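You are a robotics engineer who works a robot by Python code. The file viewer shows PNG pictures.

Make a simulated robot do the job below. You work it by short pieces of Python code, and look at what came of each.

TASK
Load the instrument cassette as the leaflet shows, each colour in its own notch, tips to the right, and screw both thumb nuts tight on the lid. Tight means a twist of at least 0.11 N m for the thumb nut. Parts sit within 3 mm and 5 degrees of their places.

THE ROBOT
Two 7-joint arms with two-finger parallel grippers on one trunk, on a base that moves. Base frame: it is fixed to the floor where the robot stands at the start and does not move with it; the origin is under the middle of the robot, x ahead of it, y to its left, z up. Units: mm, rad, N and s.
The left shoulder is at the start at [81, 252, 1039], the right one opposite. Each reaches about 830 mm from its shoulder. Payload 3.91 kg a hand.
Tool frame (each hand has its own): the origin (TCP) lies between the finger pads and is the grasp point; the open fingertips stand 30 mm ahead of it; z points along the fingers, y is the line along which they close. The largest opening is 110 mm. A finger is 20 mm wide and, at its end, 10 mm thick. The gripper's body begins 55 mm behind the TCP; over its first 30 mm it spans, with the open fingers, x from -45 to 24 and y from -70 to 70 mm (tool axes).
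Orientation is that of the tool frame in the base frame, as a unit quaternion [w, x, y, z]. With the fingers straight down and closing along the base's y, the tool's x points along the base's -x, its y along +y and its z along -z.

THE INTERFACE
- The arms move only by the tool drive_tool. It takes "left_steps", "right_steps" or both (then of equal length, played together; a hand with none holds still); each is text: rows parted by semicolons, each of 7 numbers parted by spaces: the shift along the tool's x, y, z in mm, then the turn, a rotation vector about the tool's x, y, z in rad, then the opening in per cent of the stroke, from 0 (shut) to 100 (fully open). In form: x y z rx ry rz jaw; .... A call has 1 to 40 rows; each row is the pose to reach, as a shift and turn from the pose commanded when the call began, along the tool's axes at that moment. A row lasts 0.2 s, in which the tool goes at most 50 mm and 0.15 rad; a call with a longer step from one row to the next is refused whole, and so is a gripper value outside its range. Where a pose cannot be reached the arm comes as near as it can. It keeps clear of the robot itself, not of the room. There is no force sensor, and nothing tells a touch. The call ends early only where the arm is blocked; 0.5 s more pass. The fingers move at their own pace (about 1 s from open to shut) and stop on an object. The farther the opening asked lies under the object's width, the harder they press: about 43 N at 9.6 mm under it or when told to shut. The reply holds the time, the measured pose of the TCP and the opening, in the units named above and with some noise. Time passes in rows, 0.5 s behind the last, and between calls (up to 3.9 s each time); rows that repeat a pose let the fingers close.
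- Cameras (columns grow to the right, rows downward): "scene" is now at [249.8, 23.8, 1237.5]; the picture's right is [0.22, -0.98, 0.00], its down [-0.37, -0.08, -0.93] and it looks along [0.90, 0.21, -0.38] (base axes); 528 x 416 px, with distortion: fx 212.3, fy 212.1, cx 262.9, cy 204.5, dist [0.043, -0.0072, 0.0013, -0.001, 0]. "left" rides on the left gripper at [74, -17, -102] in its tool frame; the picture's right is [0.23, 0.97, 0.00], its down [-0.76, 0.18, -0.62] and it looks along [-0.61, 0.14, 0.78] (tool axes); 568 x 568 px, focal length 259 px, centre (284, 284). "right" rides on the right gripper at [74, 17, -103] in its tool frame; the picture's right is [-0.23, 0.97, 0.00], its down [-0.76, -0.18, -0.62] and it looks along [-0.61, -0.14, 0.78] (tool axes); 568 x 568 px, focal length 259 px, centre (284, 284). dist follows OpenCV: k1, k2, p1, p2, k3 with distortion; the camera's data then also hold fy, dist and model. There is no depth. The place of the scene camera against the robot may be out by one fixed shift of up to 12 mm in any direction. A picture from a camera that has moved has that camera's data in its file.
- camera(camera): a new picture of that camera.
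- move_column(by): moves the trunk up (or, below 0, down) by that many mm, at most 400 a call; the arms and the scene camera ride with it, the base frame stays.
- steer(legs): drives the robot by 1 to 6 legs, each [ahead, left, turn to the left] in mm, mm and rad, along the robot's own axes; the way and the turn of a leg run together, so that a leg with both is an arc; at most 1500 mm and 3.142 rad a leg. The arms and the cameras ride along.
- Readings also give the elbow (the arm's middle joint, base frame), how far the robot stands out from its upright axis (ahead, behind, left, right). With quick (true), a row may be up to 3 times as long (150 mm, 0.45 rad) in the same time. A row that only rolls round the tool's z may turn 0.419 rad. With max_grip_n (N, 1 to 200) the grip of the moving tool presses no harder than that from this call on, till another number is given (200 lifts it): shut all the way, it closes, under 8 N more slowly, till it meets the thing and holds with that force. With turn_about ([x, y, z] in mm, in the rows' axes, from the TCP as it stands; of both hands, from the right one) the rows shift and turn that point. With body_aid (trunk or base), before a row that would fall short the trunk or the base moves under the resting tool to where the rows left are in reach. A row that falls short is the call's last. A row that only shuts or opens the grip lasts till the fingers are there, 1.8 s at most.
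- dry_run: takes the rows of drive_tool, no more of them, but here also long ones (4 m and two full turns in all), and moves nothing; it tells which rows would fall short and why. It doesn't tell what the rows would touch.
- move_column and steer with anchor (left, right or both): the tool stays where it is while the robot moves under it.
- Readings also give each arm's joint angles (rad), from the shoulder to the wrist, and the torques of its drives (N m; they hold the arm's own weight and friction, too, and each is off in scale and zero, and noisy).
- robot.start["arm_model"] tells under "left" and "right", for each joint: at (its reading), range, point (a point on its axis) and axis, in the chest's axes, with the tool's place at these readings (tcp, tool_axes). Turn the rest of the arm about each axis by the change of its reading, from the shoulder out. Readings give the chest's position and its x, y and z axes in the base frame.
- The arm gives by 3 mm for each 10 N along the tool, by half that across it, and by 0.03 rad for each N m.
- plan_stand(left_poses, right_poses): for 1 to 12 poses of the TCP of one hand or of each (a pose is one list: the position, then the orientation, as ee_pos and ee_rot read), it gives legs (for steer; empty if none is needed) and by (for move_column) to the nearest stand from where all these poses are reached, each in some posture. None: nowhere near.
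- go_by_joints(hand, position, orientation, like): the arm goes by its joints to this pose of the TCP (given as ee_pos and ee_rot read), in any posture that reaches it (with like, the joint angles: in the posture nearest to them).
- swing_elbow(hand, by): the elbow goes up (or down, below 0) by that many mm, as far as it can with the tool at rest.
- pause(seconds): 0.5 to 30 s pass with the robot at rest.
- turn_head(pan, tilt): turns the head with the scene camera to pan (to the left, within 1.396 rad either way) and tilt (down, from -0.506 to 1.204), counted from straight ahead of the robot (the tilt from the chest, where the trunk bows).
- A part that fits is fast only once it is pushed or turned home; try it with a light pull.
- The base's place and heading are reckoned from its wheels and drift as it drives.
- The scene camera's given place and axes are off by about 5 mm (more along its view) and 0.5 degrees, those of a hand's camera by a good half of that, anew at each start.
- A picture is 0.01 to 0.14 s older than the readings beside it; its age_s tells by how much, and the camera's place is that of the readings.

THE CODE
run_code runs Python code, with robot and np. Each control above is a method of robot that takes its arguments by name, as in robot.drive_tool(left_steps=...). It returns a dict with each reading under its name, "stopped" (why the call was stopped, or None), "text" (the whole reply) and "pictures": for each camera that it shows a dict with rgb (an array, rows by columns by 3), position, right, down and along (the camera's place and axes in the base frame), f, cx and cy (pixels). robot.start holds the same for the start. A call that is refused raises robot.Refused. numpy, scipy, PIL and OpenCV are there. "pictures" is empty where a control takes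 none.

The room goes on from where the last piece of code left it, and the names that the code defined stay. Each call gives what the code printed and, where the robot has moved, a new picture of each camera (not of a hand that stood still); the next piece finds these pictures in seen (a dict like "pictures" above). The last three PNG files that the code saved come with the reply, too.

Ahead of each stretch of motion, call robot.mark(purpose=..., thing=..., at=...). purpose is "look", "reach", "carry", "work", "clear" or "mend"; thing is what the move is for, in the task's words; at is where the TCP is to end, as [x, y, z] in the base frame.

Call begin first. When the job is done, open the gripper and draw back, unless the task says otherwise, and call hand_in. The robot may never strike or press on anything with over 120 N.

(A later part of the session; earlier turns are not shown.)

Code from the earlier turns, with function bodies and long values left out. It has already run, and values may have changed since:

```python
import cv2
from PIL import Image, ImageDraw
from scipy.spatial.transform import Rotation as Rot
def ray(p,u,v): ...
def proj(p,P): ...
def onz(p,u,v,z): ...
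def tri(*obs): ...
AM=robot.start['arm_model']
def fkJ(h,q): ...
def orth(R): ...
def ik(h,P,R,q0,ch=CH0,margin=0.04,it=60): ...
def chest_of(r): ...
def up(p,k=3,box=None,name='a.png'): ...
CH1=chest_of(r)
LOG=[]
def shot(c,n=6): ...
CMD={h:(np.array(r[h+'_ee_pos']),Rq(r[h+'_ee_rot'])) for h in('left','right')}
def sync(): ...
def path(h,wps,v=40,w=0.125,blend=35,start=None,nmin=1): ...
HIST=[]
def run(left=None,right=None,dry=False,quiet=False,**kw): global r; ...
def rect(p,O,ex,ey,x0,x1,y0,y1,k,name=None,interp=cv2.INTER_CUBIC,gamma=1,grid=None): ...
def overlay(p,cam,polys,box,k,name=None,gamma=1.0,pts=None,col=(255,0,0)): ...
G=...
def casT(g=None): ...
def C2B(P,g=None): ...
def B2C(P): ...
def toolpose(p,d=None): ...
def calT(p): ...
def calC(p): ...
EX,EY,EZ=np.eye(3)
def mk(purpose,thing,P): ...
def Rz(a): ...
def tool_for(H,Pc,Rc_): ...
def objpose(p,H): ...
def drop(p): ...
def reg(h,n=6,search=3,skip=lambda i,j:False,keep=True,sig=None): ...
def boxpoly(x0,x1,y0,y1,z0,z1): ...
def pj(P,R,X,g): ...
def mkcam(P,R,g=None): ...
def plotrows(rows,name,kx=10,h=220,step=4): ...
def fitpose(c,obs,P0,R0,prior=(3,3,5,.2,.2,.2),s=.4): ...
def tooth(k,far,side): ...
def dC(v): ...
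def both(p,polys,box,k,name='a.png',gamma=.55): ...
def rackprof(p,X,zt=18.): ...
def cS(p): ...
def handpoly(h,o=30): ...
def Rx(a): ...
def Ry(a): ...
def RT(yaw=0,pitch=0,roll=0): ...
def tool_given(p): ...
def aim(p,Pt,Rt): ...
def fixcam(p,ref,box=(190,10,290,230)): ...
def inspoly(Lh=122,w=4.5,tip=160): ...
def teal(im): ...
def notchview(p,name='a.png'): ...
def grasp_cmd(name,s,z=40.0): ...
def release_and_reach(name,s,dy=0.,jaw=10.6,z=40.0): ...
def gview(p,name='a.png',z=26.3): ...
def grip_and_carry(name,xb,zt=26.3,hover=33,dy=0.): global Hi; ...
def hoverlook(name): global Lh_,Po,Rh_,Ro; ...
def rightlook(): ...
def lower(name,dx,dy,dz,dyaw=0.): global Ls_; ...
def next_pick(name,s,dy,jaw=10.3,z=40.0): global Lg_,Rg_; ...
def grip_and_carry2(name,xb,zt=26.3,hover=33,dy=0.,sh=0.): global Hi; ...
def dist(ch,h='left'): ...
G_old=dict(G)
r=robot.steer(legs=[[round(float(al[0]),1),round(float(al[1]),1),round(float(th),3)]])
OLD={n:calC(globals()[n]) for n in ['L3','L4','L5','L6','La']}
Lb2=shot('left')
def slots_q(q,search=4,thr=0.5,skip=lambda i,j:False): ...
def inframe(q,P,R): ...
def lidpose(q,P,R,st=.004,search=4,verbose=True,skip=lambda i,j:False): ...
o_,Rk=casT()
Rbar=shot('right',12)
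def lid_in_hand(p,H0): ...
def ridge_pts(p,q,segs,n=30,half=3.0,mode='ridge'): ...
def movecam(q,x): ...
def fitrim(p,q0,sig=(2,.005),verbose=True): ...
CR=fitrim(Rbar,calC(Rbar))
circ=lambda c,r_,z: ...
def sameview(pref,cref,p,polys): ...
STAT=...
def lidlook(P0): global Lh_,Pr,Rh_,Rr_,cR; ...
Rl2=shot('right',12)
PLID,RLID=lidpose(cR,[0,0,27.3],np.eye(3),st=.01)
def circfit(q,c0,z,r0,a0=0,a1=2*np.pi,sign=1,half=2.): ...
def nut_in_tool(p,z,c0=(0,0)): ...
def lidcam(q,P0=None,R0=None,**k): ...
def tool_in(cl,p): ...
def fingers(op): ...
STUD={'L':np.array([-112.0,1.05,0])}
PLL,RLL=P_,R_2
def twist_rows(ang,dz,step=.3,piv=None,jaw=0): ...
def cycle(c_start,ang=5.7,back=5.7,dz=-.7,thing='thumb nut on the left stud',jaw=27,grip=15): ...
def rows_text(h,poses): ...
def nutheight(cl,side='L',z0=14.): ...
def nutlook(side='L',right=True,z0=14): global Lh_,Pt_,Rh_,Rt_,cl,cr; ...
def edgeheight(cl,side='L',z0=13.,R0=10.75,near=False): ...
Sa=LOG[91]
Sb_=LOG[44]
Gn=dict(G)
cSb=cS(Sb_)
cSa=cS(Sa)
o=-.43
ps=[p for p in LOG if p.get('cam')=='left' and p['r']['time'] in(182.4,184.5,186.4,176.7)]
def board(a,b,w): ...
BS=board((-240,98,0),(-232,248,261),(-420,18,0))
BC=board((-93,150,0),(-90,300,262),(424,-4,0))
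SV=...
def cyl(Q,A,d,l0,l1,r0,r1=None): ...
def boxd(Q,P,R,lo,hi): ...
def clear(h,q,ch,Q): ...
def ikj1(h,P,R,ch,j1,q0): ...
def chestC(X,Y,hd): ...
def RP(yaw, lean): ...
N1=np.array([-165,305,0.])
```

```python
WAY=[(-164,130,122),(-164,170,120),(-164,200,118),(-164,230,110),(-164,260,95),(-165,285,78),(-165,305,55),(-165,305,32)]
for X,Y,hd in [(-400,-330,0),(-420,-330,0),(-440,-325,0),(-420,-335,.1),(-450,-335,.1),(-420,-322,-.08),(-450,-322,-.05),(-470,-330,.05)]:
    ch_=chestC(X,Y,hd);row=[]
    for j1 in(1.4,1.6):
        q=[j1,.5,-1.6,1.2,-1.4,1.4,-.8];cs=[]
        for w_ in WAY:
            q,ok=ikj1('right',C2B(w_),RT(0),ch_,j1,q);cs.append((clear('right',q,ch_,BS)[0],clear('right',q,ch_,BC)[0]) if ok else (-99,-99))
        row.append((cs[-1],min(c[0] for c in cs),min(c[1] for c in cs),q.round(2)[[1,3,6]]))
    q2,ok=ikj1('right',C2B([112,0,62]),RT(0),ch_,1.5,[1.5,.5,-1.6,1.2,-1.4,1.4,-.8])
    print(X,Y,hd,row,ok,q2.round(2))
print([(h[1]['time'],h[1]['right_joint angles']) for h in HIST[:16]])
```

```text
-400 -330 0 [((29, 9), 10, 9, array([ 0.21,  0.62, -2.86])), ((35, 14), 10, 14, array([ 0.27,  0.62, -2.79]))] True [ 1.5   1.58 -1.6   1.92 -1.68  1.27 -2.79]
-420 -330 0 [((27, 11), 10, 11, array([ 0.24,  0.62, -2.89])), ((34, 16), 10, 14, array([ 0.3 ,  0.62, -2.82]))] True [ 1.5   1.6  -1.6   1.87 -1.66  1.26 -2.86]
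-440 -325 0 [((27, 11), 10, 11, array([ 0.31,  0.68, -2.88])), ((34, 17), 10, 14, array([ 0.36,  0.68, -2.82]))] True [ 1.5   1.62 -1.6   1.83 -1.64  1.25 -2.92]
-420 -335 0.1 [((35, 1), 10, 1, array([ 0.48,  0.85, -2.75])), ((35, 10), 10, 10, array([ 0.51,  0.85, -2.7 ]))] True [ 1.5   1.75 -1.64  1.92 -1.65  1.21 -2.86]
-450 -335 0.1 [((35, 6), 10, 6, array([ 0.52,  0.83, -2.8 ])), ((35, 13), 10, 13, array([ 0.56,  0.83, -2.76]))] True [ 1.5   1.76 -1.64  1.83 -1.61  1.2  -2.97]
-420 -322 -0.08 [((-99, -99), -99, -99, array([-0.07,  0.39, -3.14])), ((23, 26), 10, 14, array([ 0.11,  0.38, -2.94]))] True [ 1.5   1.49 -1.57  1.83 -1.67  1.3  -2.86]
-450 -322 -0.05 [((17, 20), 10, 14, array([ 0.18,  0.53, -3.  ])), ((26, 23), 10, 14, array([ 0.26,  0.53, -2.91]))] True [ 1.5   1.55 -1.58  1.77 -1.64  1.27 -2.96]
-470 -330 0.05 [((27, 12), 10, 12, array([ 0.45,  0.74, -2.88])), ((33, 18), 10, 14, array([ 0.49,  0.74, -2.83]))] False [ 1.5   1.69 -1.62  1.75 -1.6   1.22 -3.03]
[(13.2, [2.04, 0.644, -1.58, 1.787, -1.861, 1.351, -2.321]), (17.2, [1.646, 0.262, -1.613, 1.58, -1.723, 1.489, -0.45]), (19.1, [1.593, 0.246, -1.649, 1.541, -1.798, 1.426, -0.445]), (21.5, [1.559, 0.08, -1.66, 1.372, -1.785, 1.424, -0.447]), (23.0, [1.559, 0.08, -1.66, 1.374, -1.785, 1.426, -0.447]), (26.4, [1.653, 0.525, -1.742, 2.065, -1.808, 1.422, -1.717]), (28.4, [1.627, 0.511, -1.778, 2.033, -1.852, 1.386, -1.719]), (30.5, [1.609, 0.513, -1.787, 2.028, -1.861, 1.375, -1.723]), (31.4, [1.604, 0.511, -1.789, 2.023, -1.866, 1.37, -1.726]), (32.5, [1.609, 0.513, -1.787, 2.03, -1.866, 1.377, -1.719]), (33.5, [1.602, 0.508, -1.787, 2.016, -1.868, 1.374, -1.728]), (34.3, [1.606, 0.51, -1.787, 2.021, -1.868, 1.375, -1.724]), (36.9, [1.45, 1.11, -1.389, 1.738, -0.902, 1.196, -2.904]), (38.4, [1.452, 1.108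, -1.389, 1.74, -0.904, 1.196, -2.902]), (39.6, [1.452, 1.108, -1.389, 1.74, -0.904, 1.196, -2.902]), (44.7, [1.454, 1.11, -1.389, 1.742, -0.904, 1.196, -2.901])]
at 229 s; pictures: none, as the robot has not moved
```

```python
P0_,R0_=CMD['left'];R1_=Rz(.03)@R0_
pl=[(P0_,R0_,30),(P0_+[0,0,6],R1_,30),(P0_+[0,0,22],R1_,30),(P0_+[0,0,44],R1_,30),(P0_+[0,0,61],R1_,30),(P0_+[0,0,68],R1_,30)]
mk('clear','thumb nut on the left stud',pl[-1][0]);run(left=pl)
Lz=shot('left',8);cl,_,_=lidcam(calC(Lz),P0=PLL,R0=RLL);print('nut top',edgeheight(cl),'bottom',edgeheight(cl,z0=3.5,R0=10.9,near=True))
Rz_=shot('right',16);cr=inframe(sameview(Rbar,CR,Rz_,STAT),PLID,RLID);lidpose(sameview(Rbar,CR,Rz_,STAT),PLID,RLID)
overlay(cr,cr,[circ(STUD['L'],10.8,12),circ(STUD['L'],10.8,3.7)],(345,95,395,135),20,'a.png',gamma=.6)
```

```text
NOTE ["left joints allow a turn about the tool's z of: [0.0, -5.934]"]
left t 231.5 P [ 576.   -11.7 1011.2] dev [ 1.3   -0.389 -0.105] rot dev [-0.001  0.001  0.001] open 33.4 
   q [1.908, 0.354, -1.803, 2.023, 1.585, -1.351, -2.866] tq [14.89, 0.18, 8.13, 0.28, -0.09, -0.08, 0.04] elbow [656.6, 280.6, 1269.0]
26 slots rms px 0.07 P [-1.355 -0.188 28.483] drot [ 0.95  -0.575 -6.368] sd [0.035 0.064 0.243 3.317 3.532 0.813]
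nut top 12.85 bottom 4.3
view shift [-0.14 -0.13] cc 0.98
view shift [-0.14 -0.13] cc 0.98
54 slots rms px 0.08 P [-0.454 -1.321 27.448] drot [ 0.003 -0.988 -7.031] sd [0.231 0.141 0.213 1.615 1.271 0.851]
at 232 s; pictures: scene, left, a.png
```

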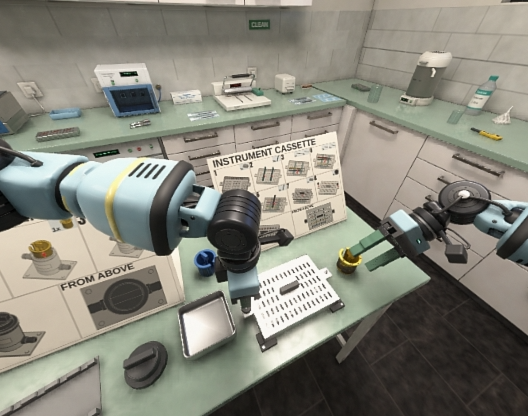

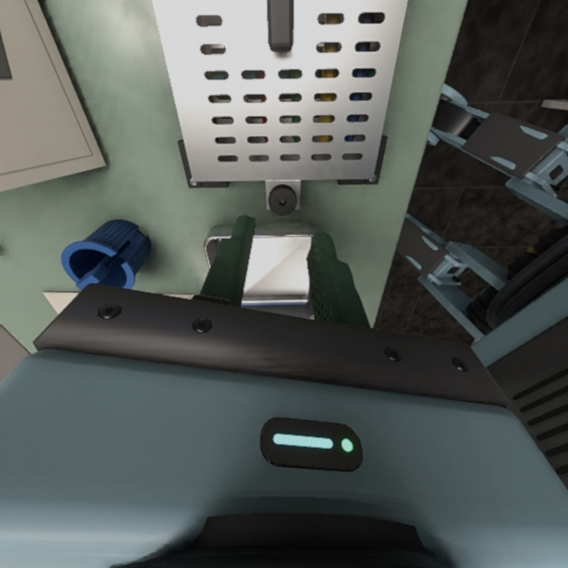

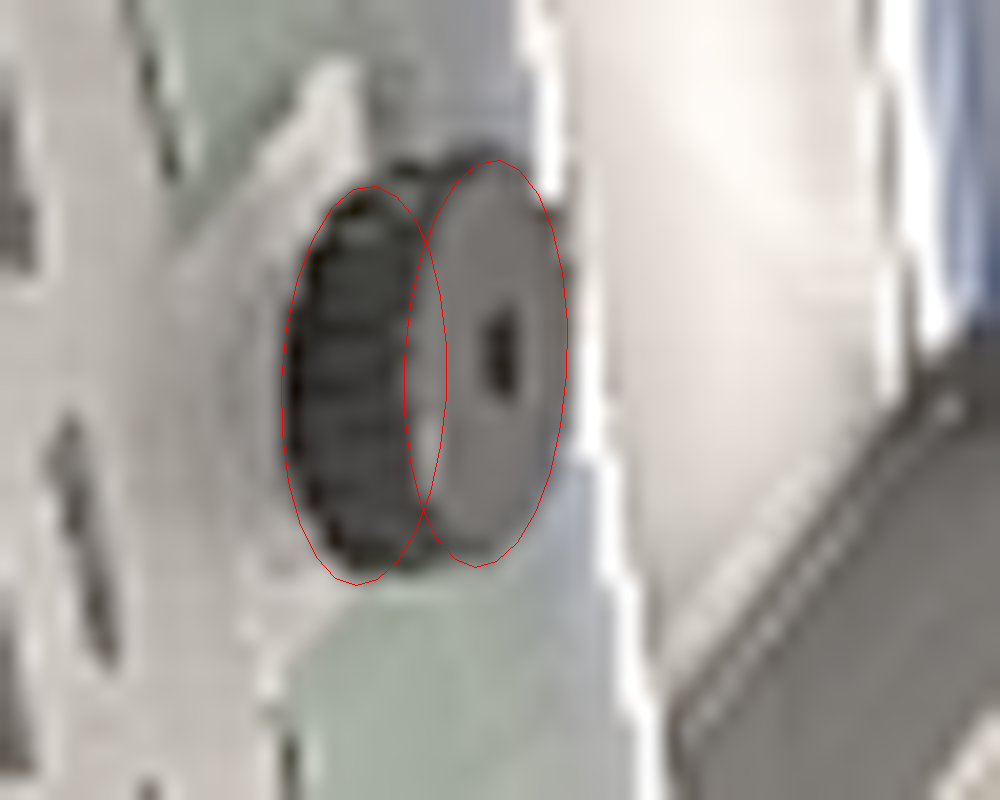

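```python
cA=sameview(Rbar,CR,Rl2,STAT);cB2=sameview(Rbar,CR,Rz_,STAT)
PLID2,RLID2=lidpose(cB2,PLID,RLID)
Image.fromarray(np.vstack([np.hstack([rect(c,np.array([0,0,z]),EX,EY,92,132,-20,20,14,grid=2) for c in(cA,cB2)]) for z in(27.3,)]+[np.hstack([rect(c,np.array([0,0,0.]),EX,EY,80,120,-80,-40,14,grid=2) for c in(cA,cB2)])])).save('a.png')
```

```text
view shift [ 0.08 -0.3 ] cc 0.98
view shift [-0.14 -0.13] cc 0.98
54 slots rms px 0.08 P [-0.454 -1.321 27.448] drot [ 0.003 -0.988 -7.031] sd [0.231 0.141 0.213 1.615 1.271 0.851]
at 232 s; pictures: a.png
```

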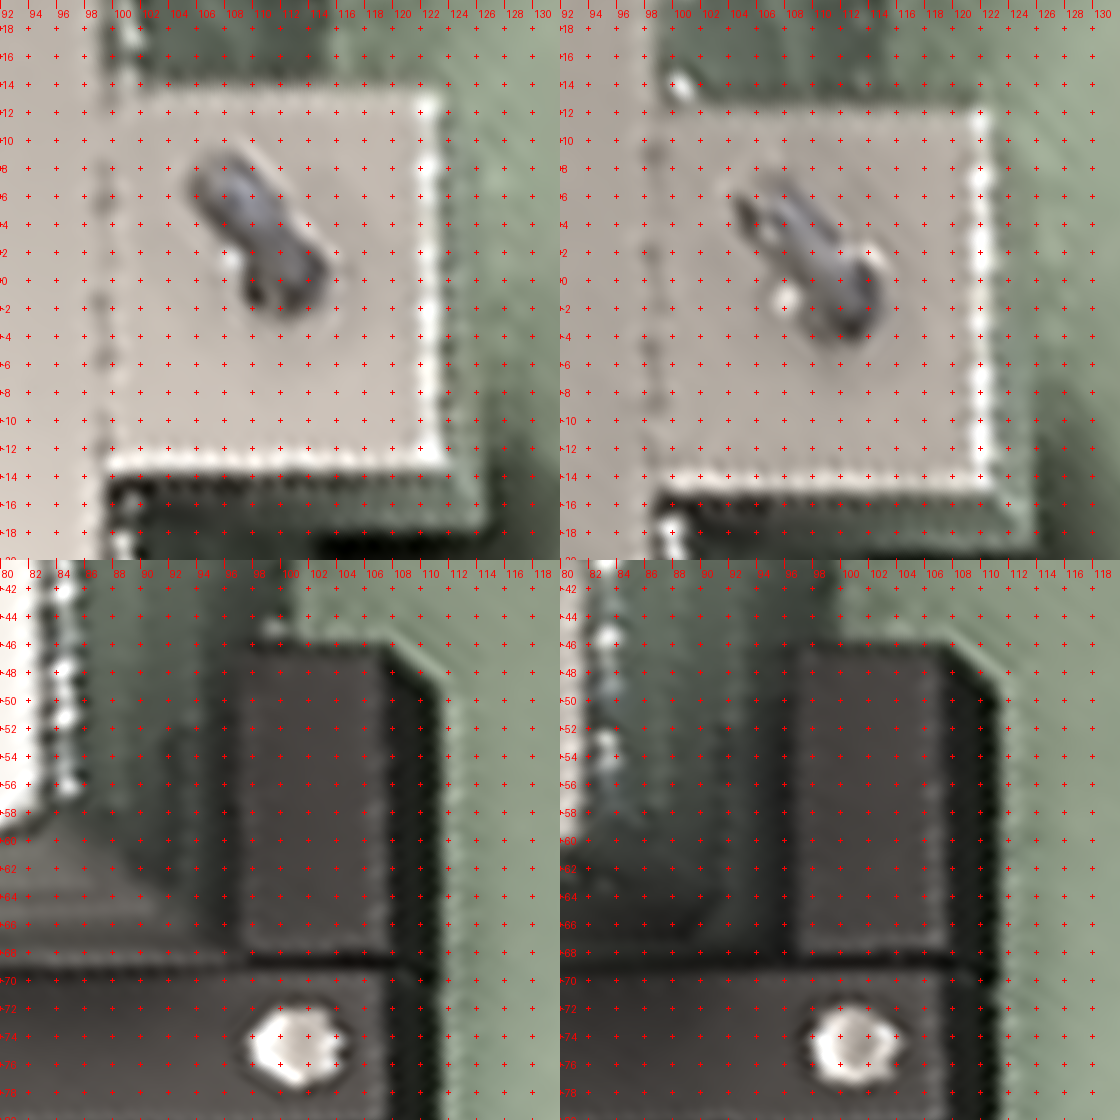

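```python
OLD['Lz']=calC(Lz)
def goto(X,Y,hd,thing,hand):
    global r
    x0,y0,h0=r['robot x, y, heading'];tgt=C2B([X,Y,0])[:2];th=G['cyaw']+hd-h0
    d=Rz(-h0)[:2,:2]@(tgt-[x0,y0]);M=np.array([[np.sin(th)/th,-(1-np.cos(th))/th],[(1-np.cos(th))/th,np.sin(th)/th]]);al=np.linalg.solve(M,d);print(al,th)
    Pn={h:np.r_[tgt,0]+Rz(th)@(CMD[h][0]-[x0,y0,0]) for h in CMD};print({h:B2C(Pn[h]) for h in Pn})
    mk('reach',thing,Pn[hand]);r=robot.steer(legs=[[round(float(al[0]),1),round(float(al[1]),1),round(float(th),3)]]);print(r['text'])
r_pre=dict(r);CMD_pre=dict(CMD)
goto(-440,-327,-.02,'second thumb nut','right')
```

```text
[-50.297 209.722] 0.42833952188277236
{'left': array([-473.945,   17.486,  129.85 ]), 'right': array([-193.03 ,   89.306,  139.245])}
time: 234.3
left_ee_pos: [539.1, 345.2, 1011.5]
left_ee_rot: [0.001, 0.814, -0.581, 0.0]
left_opening: 33.4
left_joint angles: [1.908, 0.354, -1.803, 2.021, 1.585, -1.351, -2.866]
left_joint torques: [14.78, 0.72, 8.16, 0.15, -0.16, -0.01, 0.02]
left_elbow: [494.7, 641.1, 1268.0]
right_ee_pos: [651.2, 77.9, 1021.0]
right_ee_rot: [-0.081, -0.141, 0.899, 0.407]
right_opening: 79.6
right_joint angles: [1.447, 1.107, -1.393, 1.735, -0.902, 1.194, -2.908]
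right_joint torques: [11.8, 3.8, 8.2, 1.35, 0.69, -0.08, 0.01]
right_elbow: [463.2, -244.6, 1182.7]
trunk travel left (down, up): [-491.0, 24.0]
robot x, y, heading: [199.0, 258.0, 0.141]
stands out: [507.0, 280.0, 403.0, 606.0]
chest position: [202.1, 260.5, 1243.2]
chest axes: [[0.9656, 0.1348, -0.2225], [-0.1383, 0.9904, -0.0004], [0.2203, 0.0312, 0.9749]]
head pan, tilt: [0.0, 0.721]
at 234 s; pictures: scene, right, left
```

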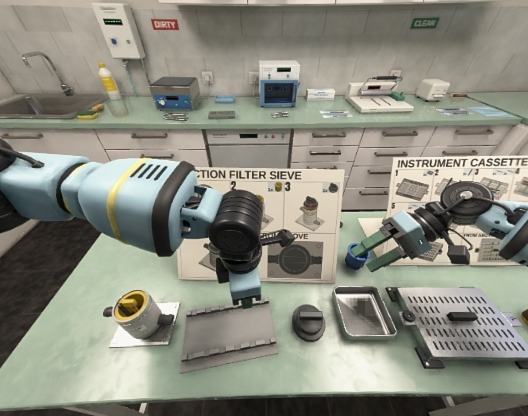

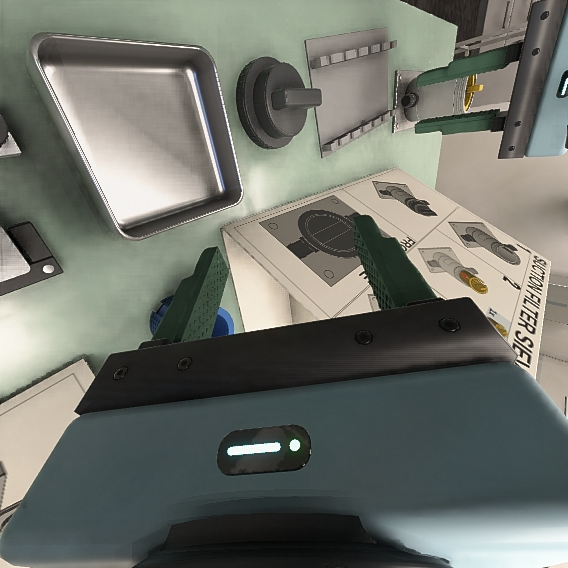

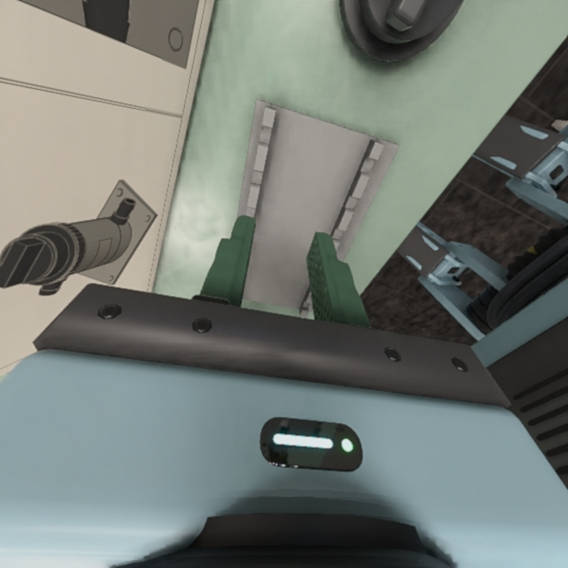

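```python
OLD['Lb2']=calC(Lb2);G_2=dict(G)
Rn=shot('right',8);Rn.pop('d',None);sync()
ims=[]
for c in(OLD['La'],OLD['Lb2'],OLD['Lz'],calC(Rn)):
    ims.append(np.vstack([rect(c,np.array([0,0,7.]),EX,EY,-125,-90,45,90,10,grid=5,gamma=.7),rect(c,np.array([0,0,0.]),EX,EY,-110,-75,130,165,10,grid=5),rect(c,np.array([0,0,0.]),EX,EY,-258,-223,85,120,10,grid=5)]))
Image.fromarray(np.hstack(ims)).save('a.png');print([c['position'] for c in(OLD['La'],OLD['Lb2'],OLD['Lz'],calC(Rn))])
```

```text
[array([-87.486,  -1.423, 216.476]), array([-112.102,  -16.381,  217.547]), array([-39.656,  -0.307, 234.606]), array([-108.422,   27.473,  223.824])]
at 234 s; pictures: a.png
```

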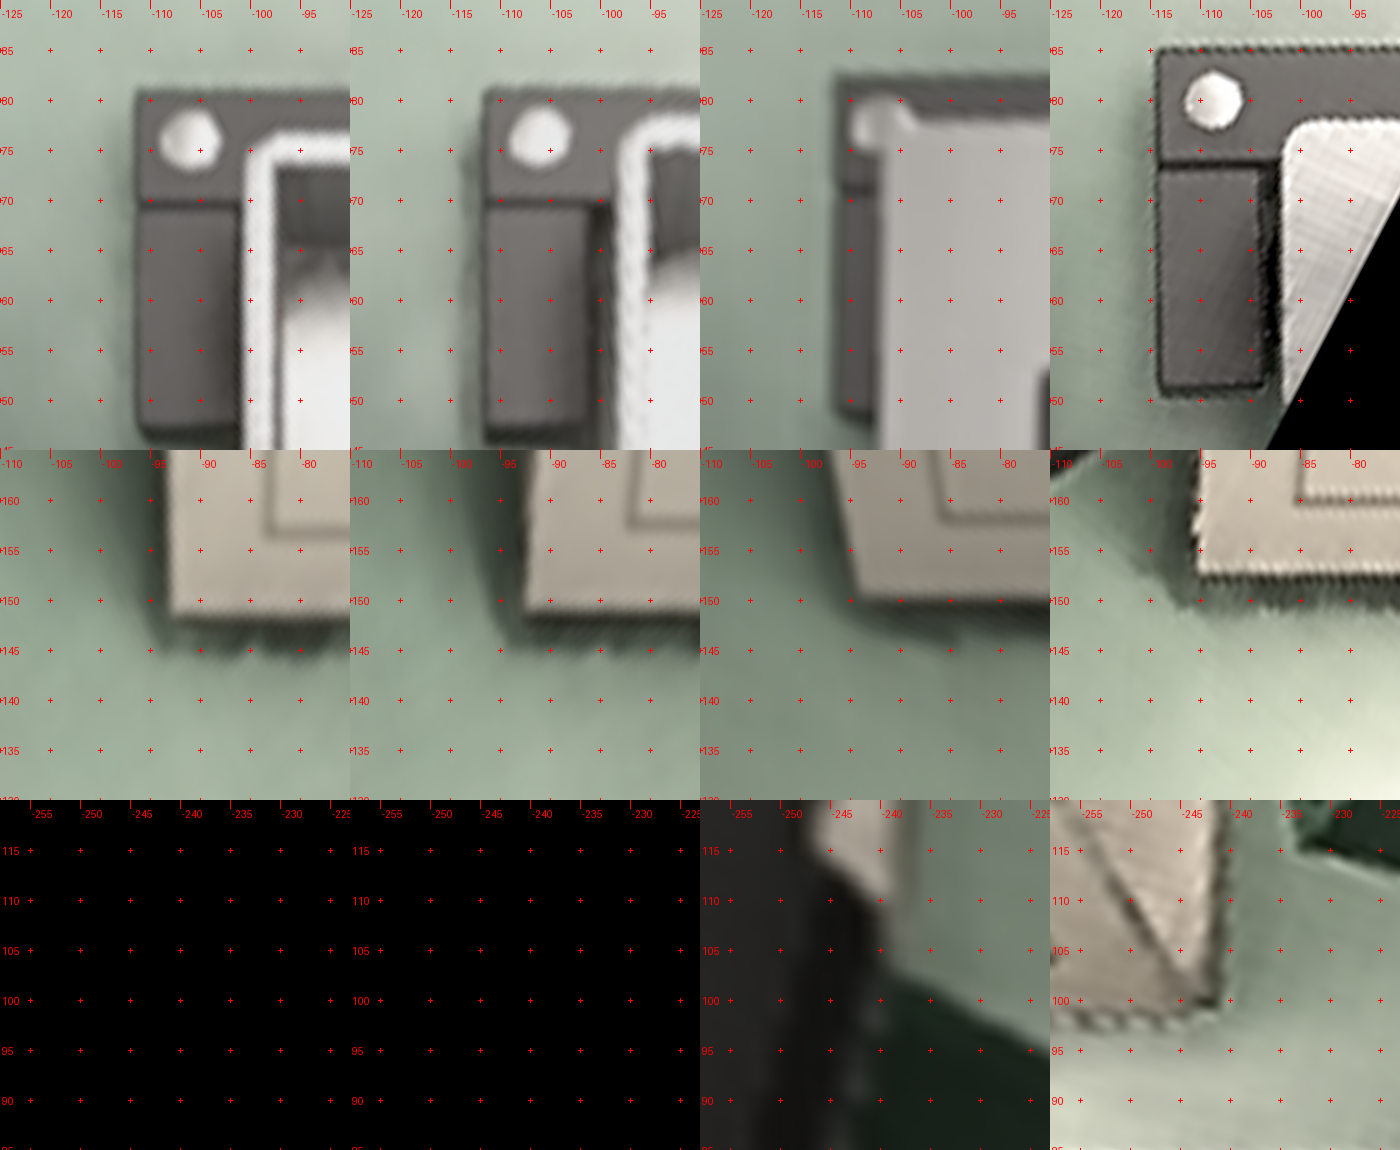

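```python
d=dC([-2.7,3.8,0]);G['cx']+=d[0];G['cy']+=d[1];o_,Rk=casT()
BS=board((-238.5,95,0),(-231,246,261),(-420,18,0));BC=board((-92.7,148.7,0),(-90,300,262),(424,-4,0))
YN=-.08
Pg=C2B([-163,150,124]);pl=path('right',[(C2B([-168,118,130]),Rot.from_rotvec(Rot.from_matrix(CMD['right'][1]@RT(YN).T).as_rotvec()*.15).as_matrix()@RT(YN),36),(Pg,RT(YN),33)],v=25,w=.12,blend=25)
t=robot.dry_run(right_steps=rows_text('right',pl))['text'];print(len(pl),t)
ch=chest_of(r);q=np.array(r['right_joint angles'])
for P,R,j in pl:
    q,e=ik('right',P,R,q,ch);print(B2C(P).round(),q.round(2),round(e,1),clear('right',q,ch,BS),clear('right',q,ch,BC),clear('right',q,ch,SV))
rest=[(C2B(w_),RT(YN),33) for w_ in WAY[2:]];print(robot.dry_run(right_steps=rows_text('right',pl+rest))['text'])
```

```text
10 every row is in reach
[-187.   88.  139.] [ 1.46  1.11 -1.4   1.74 -0.93  1.19 -2.88] 0.0 (65, 'fing') (90, 'body') (57, 'fing')
[-184.   91.  138.] [ 1.5   1.1  -1.42  1.76 -1.01  1.19 -2.8 ] 0.0 (64, 'fing') (90, 'body') (52, 'fing')
[-181.   96.  137.] [ 1.55  1.09 -1.45  1.79 -1.12  1.21 -2.69] 0.0 (59, 'fing') (91, 'body') (46, 'fing')
[-179.  101.  135.] [ 1.59  1.07 -1.48  1.8  -1.22  1.24 -2.58] 0.0 (54, 'fing') (92, 'body') (41, 'fing')
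[-176.  106.  134.] [ 1.64  1.04 -1.51  1.82 -1.32  1.28 -2.47] 0.0 (47, 'fing') (91, 'body') (38, 'fing')
[-173.  110.  132.] [ 1.67  1.01 -1.55  1.83 -1.41  1.32 -2.37] 0.0 (42, 'fing') (91, 'body') (36, 'fing')
[-170.  116.  131.] [ 1.71  0.97 -1.58  1.83 -1.49  1.38 -2.29] 0.0 (38, 'fing') (85, 'fing') (34, 'fing')
[-166.  129.  128.] [ 1.73  0.91 -1.61  1.79 -1.56  1.43 -2.23] 0.0 (35, 'fing') (72, 'fing') (27, 'fing')
[-164.  145.  125.] [ 1.75  0.86 -1.63  1.73 -1.6   1.47 -2.21] 0.0 (27, 'body') (58, 'fing') (24, 'fing')
[-163.  150.  124.] [ 1.75  0.84 -1.64  1.71 -1.61  1.48 -2.21] 0.0 (22, 'body') (54, 'fing') (23, 'fing')
every row is in reach
at 234 s; pictures: scene
```

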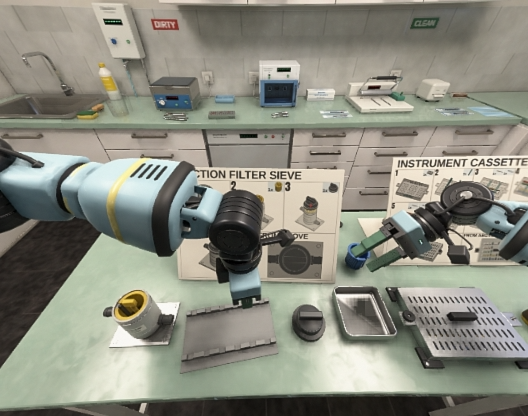

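```python
mk('reach','second thumb nut',Pg);run(right=pl)
Rg1=shot('right',8);c1_=calC(Rg1);ch=chest_of(r);q=np.array(r['right_joint angles']);print(B2C(toolpose(Rg1)[0]),clear('right',q,ch,BS),clear('right',q,ch,BC))
overlay(Rg1,c1_,[[(-238.5,95,0),(-231,246,261)],[(-92.7,148.7,0),(-90,300,262)],circ((-165,305),11,10)],(0,0,568,400),2.6,'a.png')
Sx=shot('scene',6);up(Sx,5,(290,140,470,320),'b.png')
```

```text
NOTE ["right joints allow a turn about the tool's z of: [5.236, -0.698]"]
right t 236.6 P [ 718.2   64.9 1005.8] dev [0.45  0.935 0.345] rot dev [ 0.     0.    -0.001] open 37.6 
   q [1.744, 0.836, -1.627, 1.702, -1.616, 1.482, -2.21] tq [15.03, 1.43, 8.28, 0.85, -0.02, 0.11, 0.01] elbow [530.7, -179.2, 1225.6]
[-162.895  150.936  124.044] (21, 'body') (55, 'fing')
at 237 s; pictures: scene, right, a.png, b.png
```

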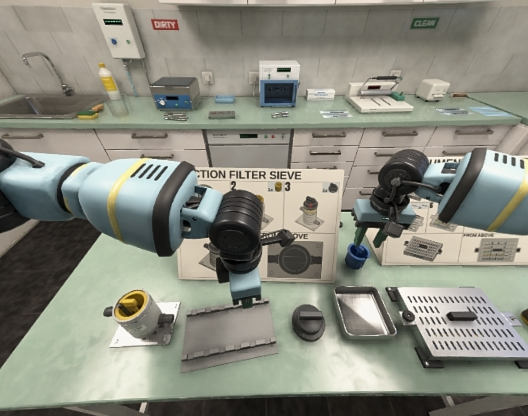

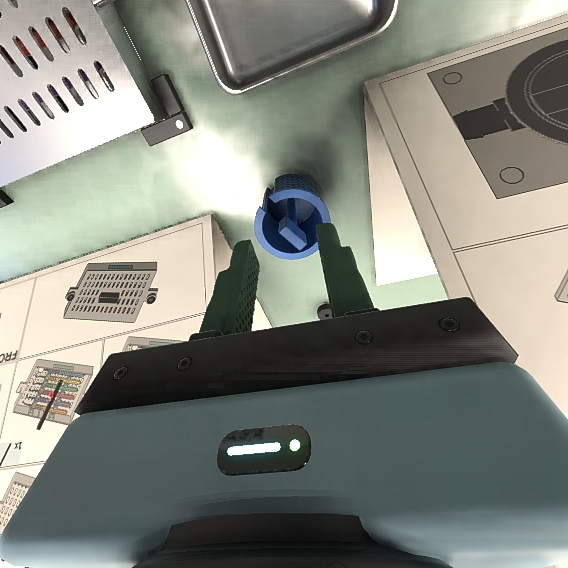

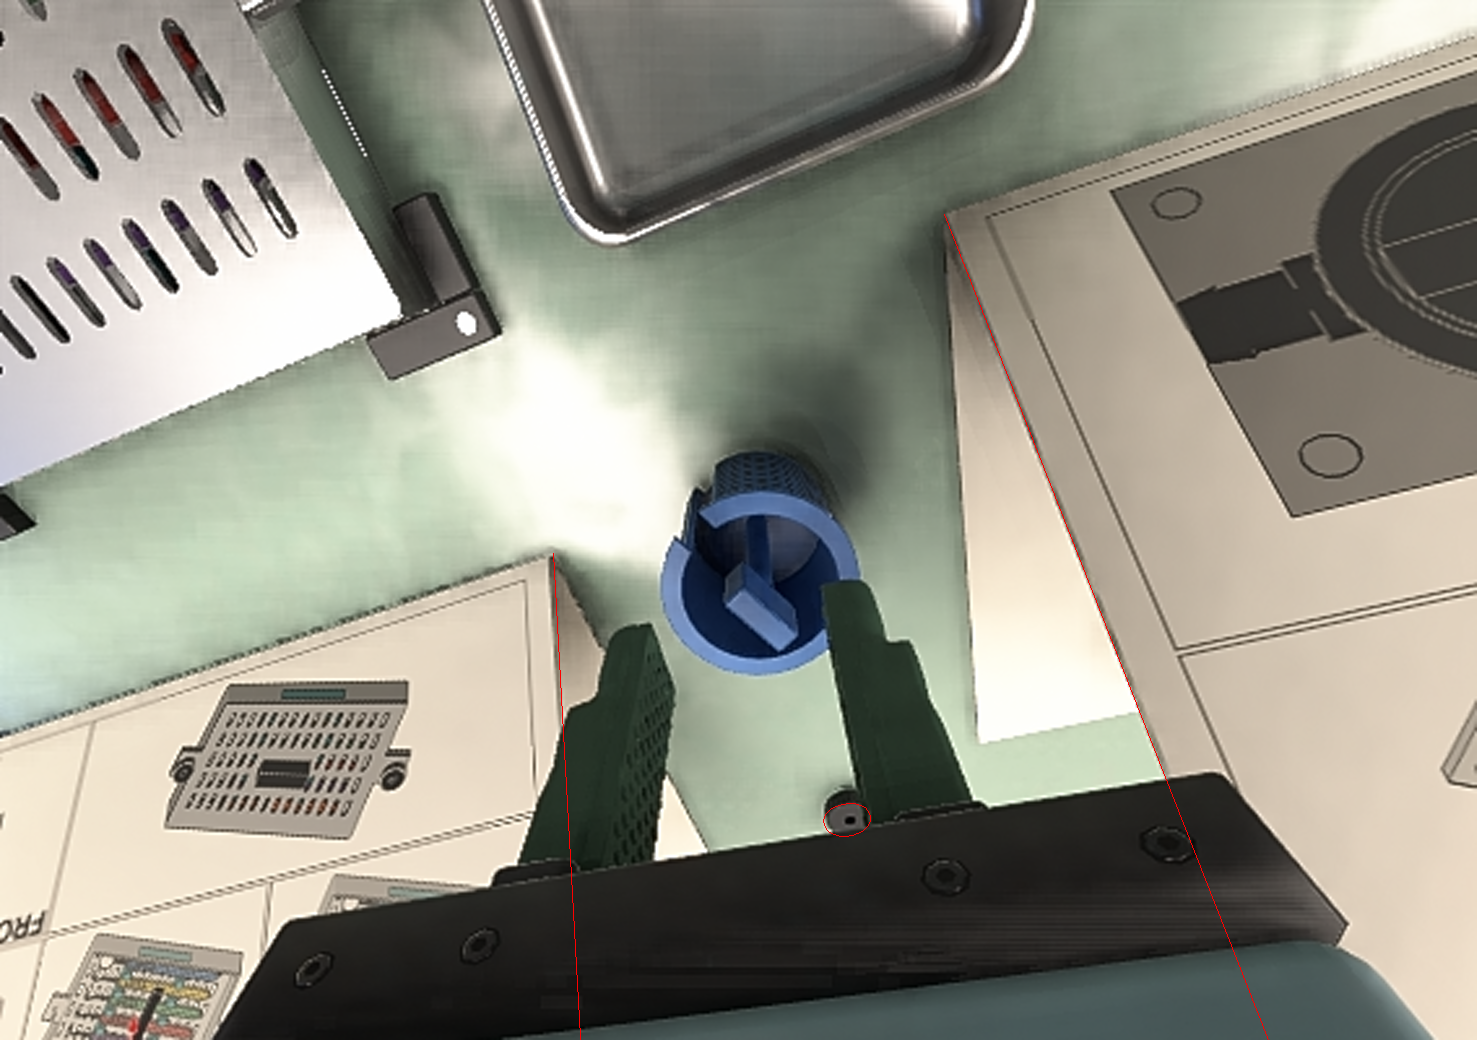

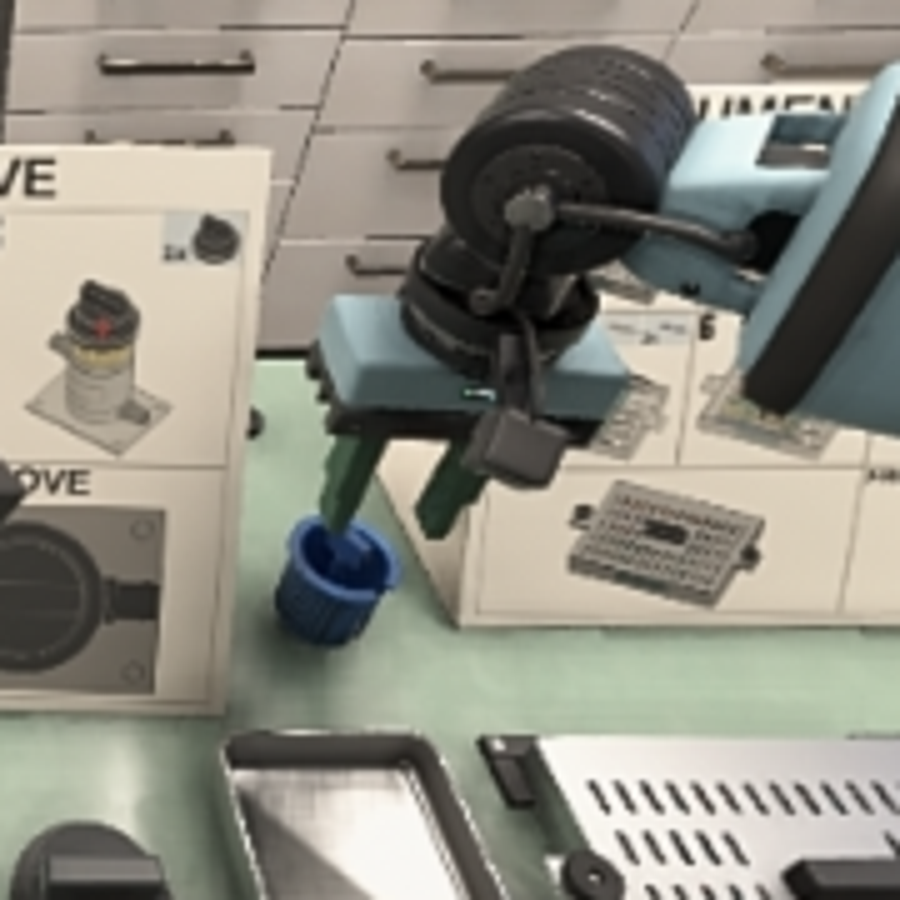

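```python
N1=onz(c1_,850/2.6-.3,820/2.6-.3,9.8);print(N1)
def clear(h,q,ch,Q):
    P,R,J,pts=fkJ(h,q);o_,Rk=casT();M=Rk.T@ch[1];t=B2C(ch[0]);P=M@P+t;R=M@R;pts=pts@M.T+t;a6=M@J[3:,5]/200
    Wc=pts[5];d=pts[4]-Wc;d/=np.linalg.norm(d);s=-1 if h=='left' else 1
    parts={'wrist':cyl(Q,Wc,a6,-45,45,38),'fork':cyl(Q,Wc,d,0,75,40),'cone':np.minimum(cyl(Q,Wc,d,72,130,62),cyl(Q,Wc,d,130,300,62,45)),'elbow':np.linalg.norm(Q-pts[3],axis=1)-75,
      'neck':cyl(Q,P,-R[:,2],100,190,42),'body':np.minimum(boxd(Q,P,R,(-24,-59,-100),(24,59,-55)),boxd(Q,P,R,(-45,-52,-100),(24,52,-55))),'cam':boxd(Q,P,R,(30,s*17-18,-140),(102,s*17+18,-90)),'fing':boxd(Q,P,R,(-10,-34,-55),(10,34,30))}
    k=min(parts,key=lambda k:parts[k].min());return round(float(parts[k].min())),k
Pg=C2B([N1[0],N1[1],50]);YN=-.04
wp=[(C2B([-161,185,122]),RT(YN),33),(C2B([-161.5,232,114]),RT(YN),33),(C2B([-164,275,92]),RT(YN),33),(Pg+[0,0,14],RT(YN),33),(Pg+[0,0,3],RT(YN),33)]
pl=path('right',wp,v=18,w=.1,blend=14)+[(Pg,RT(YN),33)]
t=robot.dry_run(right_steps=rows_text('right',pl+[(Pg-[0,0,20],RT(YN),33)]))['text'];print(len(pl),t)
q=np.array(r['right_joint angles'])
for P,R,j in pl+[(Pg-[0,0,19],RT(YN),33)]:
    q,e=ik('right',P,R,q,ch);print(B2C(P).round(),q.round(2),round(e,1),clear('right',q,ch,BS),clear('right',q,ch,BC),clear('right',q,ch,SV))
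```

```text
[-166.257  305.481    9.8  ]
13 every row is in reach
[-163.  155.  124.] [ 1.74  0.83 -1.63  1.68 -1.62  1.48 -2.23] 0.0 (19, 'body') (50, 'fing') (23, 'fing')
[-162.  171.  123.] [ 1.74  0.8  -1.63  1.61 -1.61  1.48 -2.29] 0.0 (14, 'body') (37, 'body') (22, 'fing')
[-161.  188.  121.] [ 1.74  0.75 -1.63  1.52 -1.61  1.48 -2.35] 0.0 (13, 'body') (23, 'body') (20, 'fing')
[-161.  206.  118.] [ 1.73  0.71 -1.62  1.43 -1.6   1.47 -2.4 ] 0.0 (13, 'body') (17, 'body') (23, 'fing')
[-161.  223.  115.] [ 1.73  0.66 -1.62  1.33 -1.6   1.47 -2.45] 0.0 (12, 'body') (11, 'body') (36, 'fing')
[-162.  240.  110.] [ 1.72  0.61 -1.62  1.23 -1.6   1.46 -2.5 ] 0.0 (11, 'body') (11, 'body') (46, 'fing')
[-163.  256.  102.] [ 1.7   0.56 -1.62  1.12 -1.6   1.45 -2.55] 0.0 (17, 'wrist') (13, 'body') (57, 'fing')
[-164.  271.   93.] [ 1.69  0.5  -1.62  1.   -1.59  1.44 -2.61] 0.0 (24, 'wrist') (14, 'body') (70, 'fing')
[-165.  285.   83.] [ 1.67  0.43 -1.62  0.87 -1.59  1.42 -2.68] 0.0 (30, 'wrist') (16, 'body') (82, 'fing')
[-166.  298.   71.] [ 1.65  0.36 -1.62  0.72 -1.59  1.41 -2.75] 0.0 (28, 'cam') (23, 'wrist') (91, 'cam')
[-166.  305.   58.] [ 1.63  0.3  -1.62  0.6  -1.58  1.39 -2.81] 0.0 (28, 'cam') (23, 'wrist') (80, 'cam')
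[-166.  305.   53.] [ 1.62  0.29 -1.62  0.58 -1.58  1.38 -2.82] 0.0 (28, 'cam') (23, 'wrist') (75, 'cam')
[-166.  305.   50.] [ 1.62  0.29 -1.62  0.57 -1.58  1.38 -2.83] 0.0 (28, 'cam') (23, 'wrist') (73, 'cam')
[-166.  305.   31.] [ 1.59  0.25 -1.62  0.5  -1.58  1.35 -2.86] 0.0 (23, 'cone') (22, 'cone') (55, 'cam')
at 237 s; pictures: scene
```

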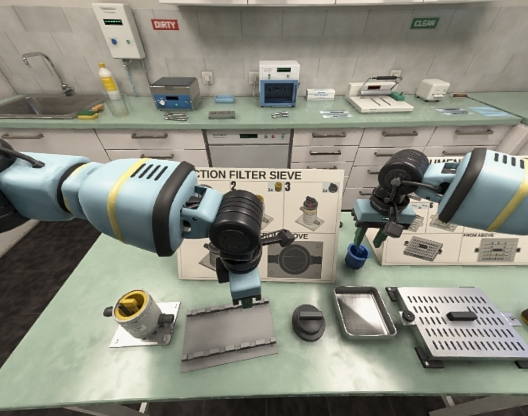

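```python
ct=calT(Rg1)
for uv in[(77,412),(518,362),(108,355),(470,297),(0,545),(567,440),(540,385),(70,425)]:
    o,d=ray(ct,*uv);print(uv,o+d*(G['sx']-o[0])/d[0])
Pt_,Rt_=toolpose(Rg1);Pc_=B2C(Pt_);Rc2=Rk.T@Rt_
bx=[np.array([(x,y,z) for x,y in((-24,-59),(24,-59),(24,59),(-24,59),(-24,-59))])@Rc2.T+Pc_ for z in(-57,-100)]
overlay(Sx,cS(Sx),bx+[[(-238.5,95,0),(-231,246,261)],[(-92.7,148.7,0),(-90,300,262)]],(325,150,435,290),9,'a.png')
```

```text
(77, 412) [ 23.361 -52.24  -73.676]
(518, 362) [ 23.361  52.835 -74.978]
(108, 355) [ 23.361 -53.832 -55.477]
(470, 297) [ 23.361  53.976 -55.519]
(0, 545) [ 23.361 -51.164 -98.608]
(567, 440) [ 23.361  50.851 -89.21 ]
(540, 385) [ 23.361  53.318 -80.043]
(70, 425) [ 23.361 -51.929 -76.976]
at 237 s; pictures: a.png
```

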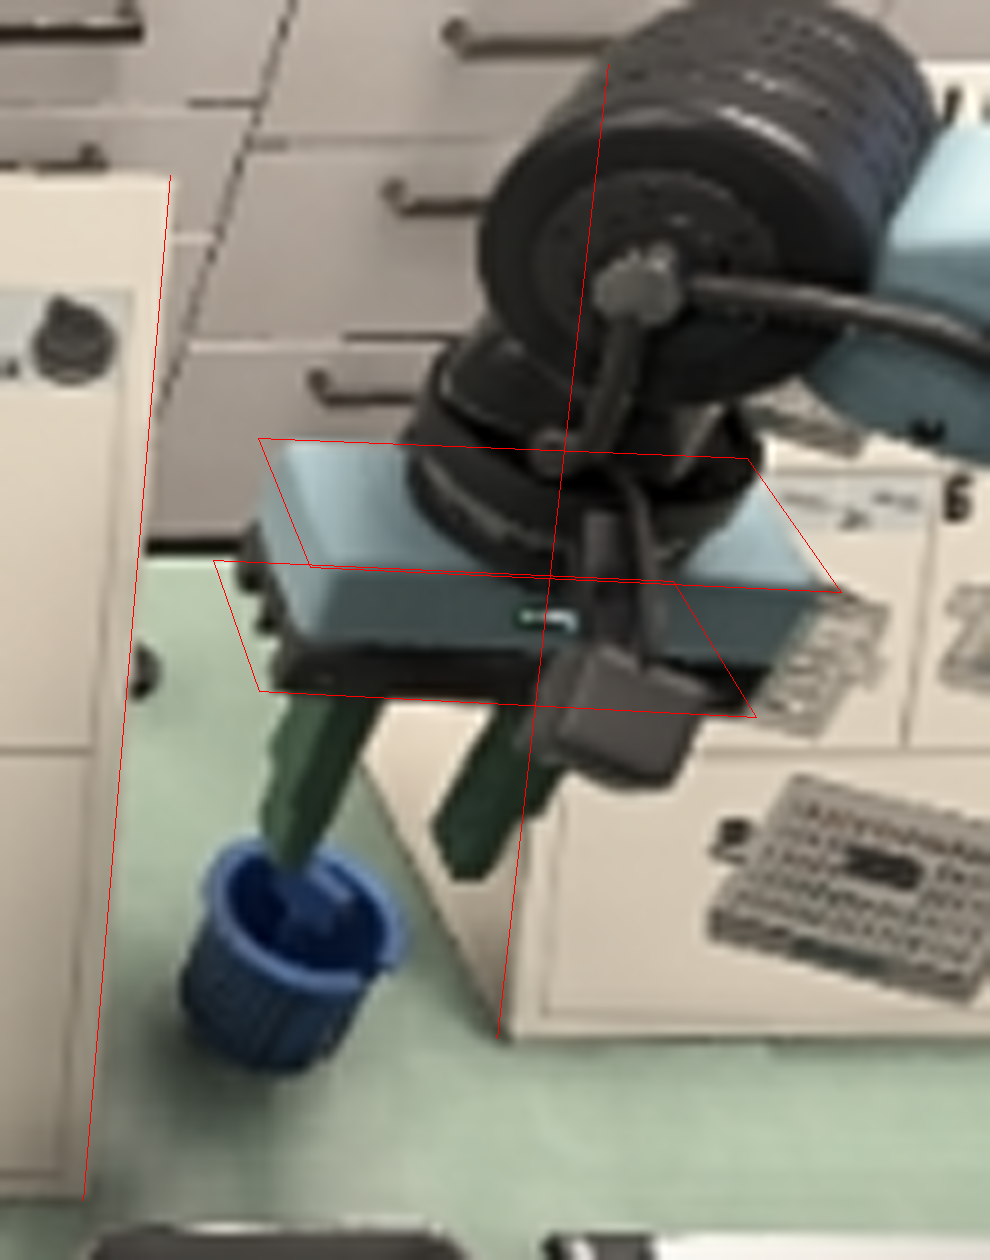

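```python
mk('reach','second thumb nut',Pg);run(right=pl);IN_PATH=pl
Rg2=shot('right',8);c2_=calC(Rg2);ch=chest_of(r);q=np.array(r['right_joint angles']);Pt_,Rt_=toolpose(Rg2);print(B2C(Pt_),clear('right',q,ch,BS),clear('right',q,ch,BC))
zt=B2C(Pt_)[2]-9.8;print(zt,nut_in_tool(Rg2,zt))
rect(calT(Rg2),np.array([0,0,zt]),EY,-EX,-30,30,-20,20,18,'a.png',grid=2,gamma=.6)
```

```text
NOTE ["right joints allow a turn about the tool's z of: [5.76, -0.175]"]
right t 239.7 P [871.5  90.6 929.5] dev [ 0.701 -0.944 -1.955] rot dev [ 0.     0.    -0.001] open 35.8 
   q [1.611, 0.286, -1.6, 0.572, -1.595, 1.379, -2.829] tq [19.51, 1.19, 4.39, 1.38, 0.02, -0.04, 0.03] elbow [583.1, -10.0, 1177.1]
[-165.413  306.001   47.563] (27, 'cam') (23, 'wrist')
37.7630799838051 (array([-0.249,  1.793]), np.float64(2.750799171307971), 0.07901275645604526)
at 240 s; pictures: scene, right, a.png
```

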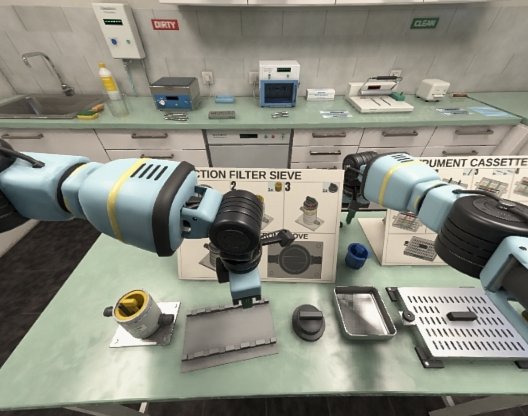

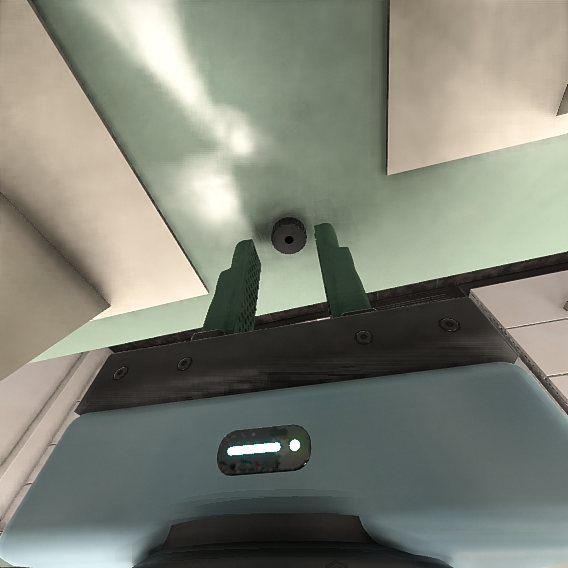

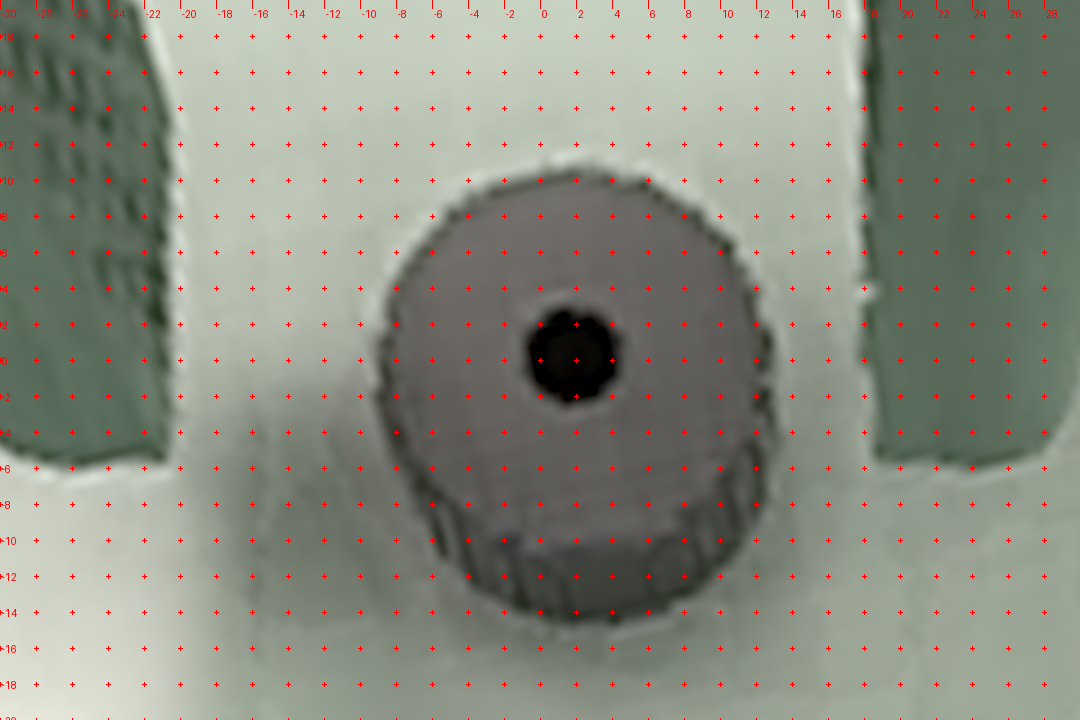

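```python
hh=proj(calT(Rg2),[-.25,1.79,zt])[0];Xn,res=tri((c2_,*hh),(c1_,850/2.6-.3,820/2.6-.3));print(Xn,res)
Xn=onz(c2_,*hh,9.9);tg=np.array([Xn[0],Xn[1],9.9+21.2]);print(tg)
P0_,R0_=CMD['right'];err=B2C(Pt_)-B2C(P0_);print('err now',err)
Pg=C2B(tg-err*[.7,.7,.5]);D=Pg-P0_
pl=[(P0_+D*[a,a,s],R0_,j) for a,s,j in((.7,.25,32),(1,.55,30),(1,.8,29),(1,.94,29),(1,1,29))]
mk('reach','second thumb nut',Pg);run(right=pl)
Rg3=shot('right',8);Pt_,Rt_=toolpose(Rg3);zt=B2C(Pt_)[2]-9.9;print(B2C(Pt_),zt,nut_in_tool(Rg3,zt))
rect(calT(Rg3),np.array([0,0,zt]),EY,-EX,-30,30,-20,20,18,'a.png',grid=2,gamma=.6)
```

```text
[-166.546  307.451    7.818] [0.5, 0.5]
[-167.278  306.251   31.1  ]
err now [ 0.844  0.521 -2.437]
NOTE ["right joints allow a turn about the tool's z of: [5.76, 0.0]"]
right t 241.2 P [871.5  93.  911.7] dev [ 0.553 -0.2   -2.074] rot dev [ 0.     0.    -0.001] open 31.7 
   q [1.583, 0.237, -1.599, 0.476, -1.593, 1.354, -2.875] tq [19.23, 0.83, 3.66, 0.02, 0.04, 0.11, -0.04] elbow [582.6, 7.3, 1172.1]
[-167.22   306.816   30.09 ] 20.18988072622765 (array([1.223, 0.051]), np.float64(2.8066427638615985), 0.08828412476911496)
at 241 s; pictures: scene, right, a.png
```

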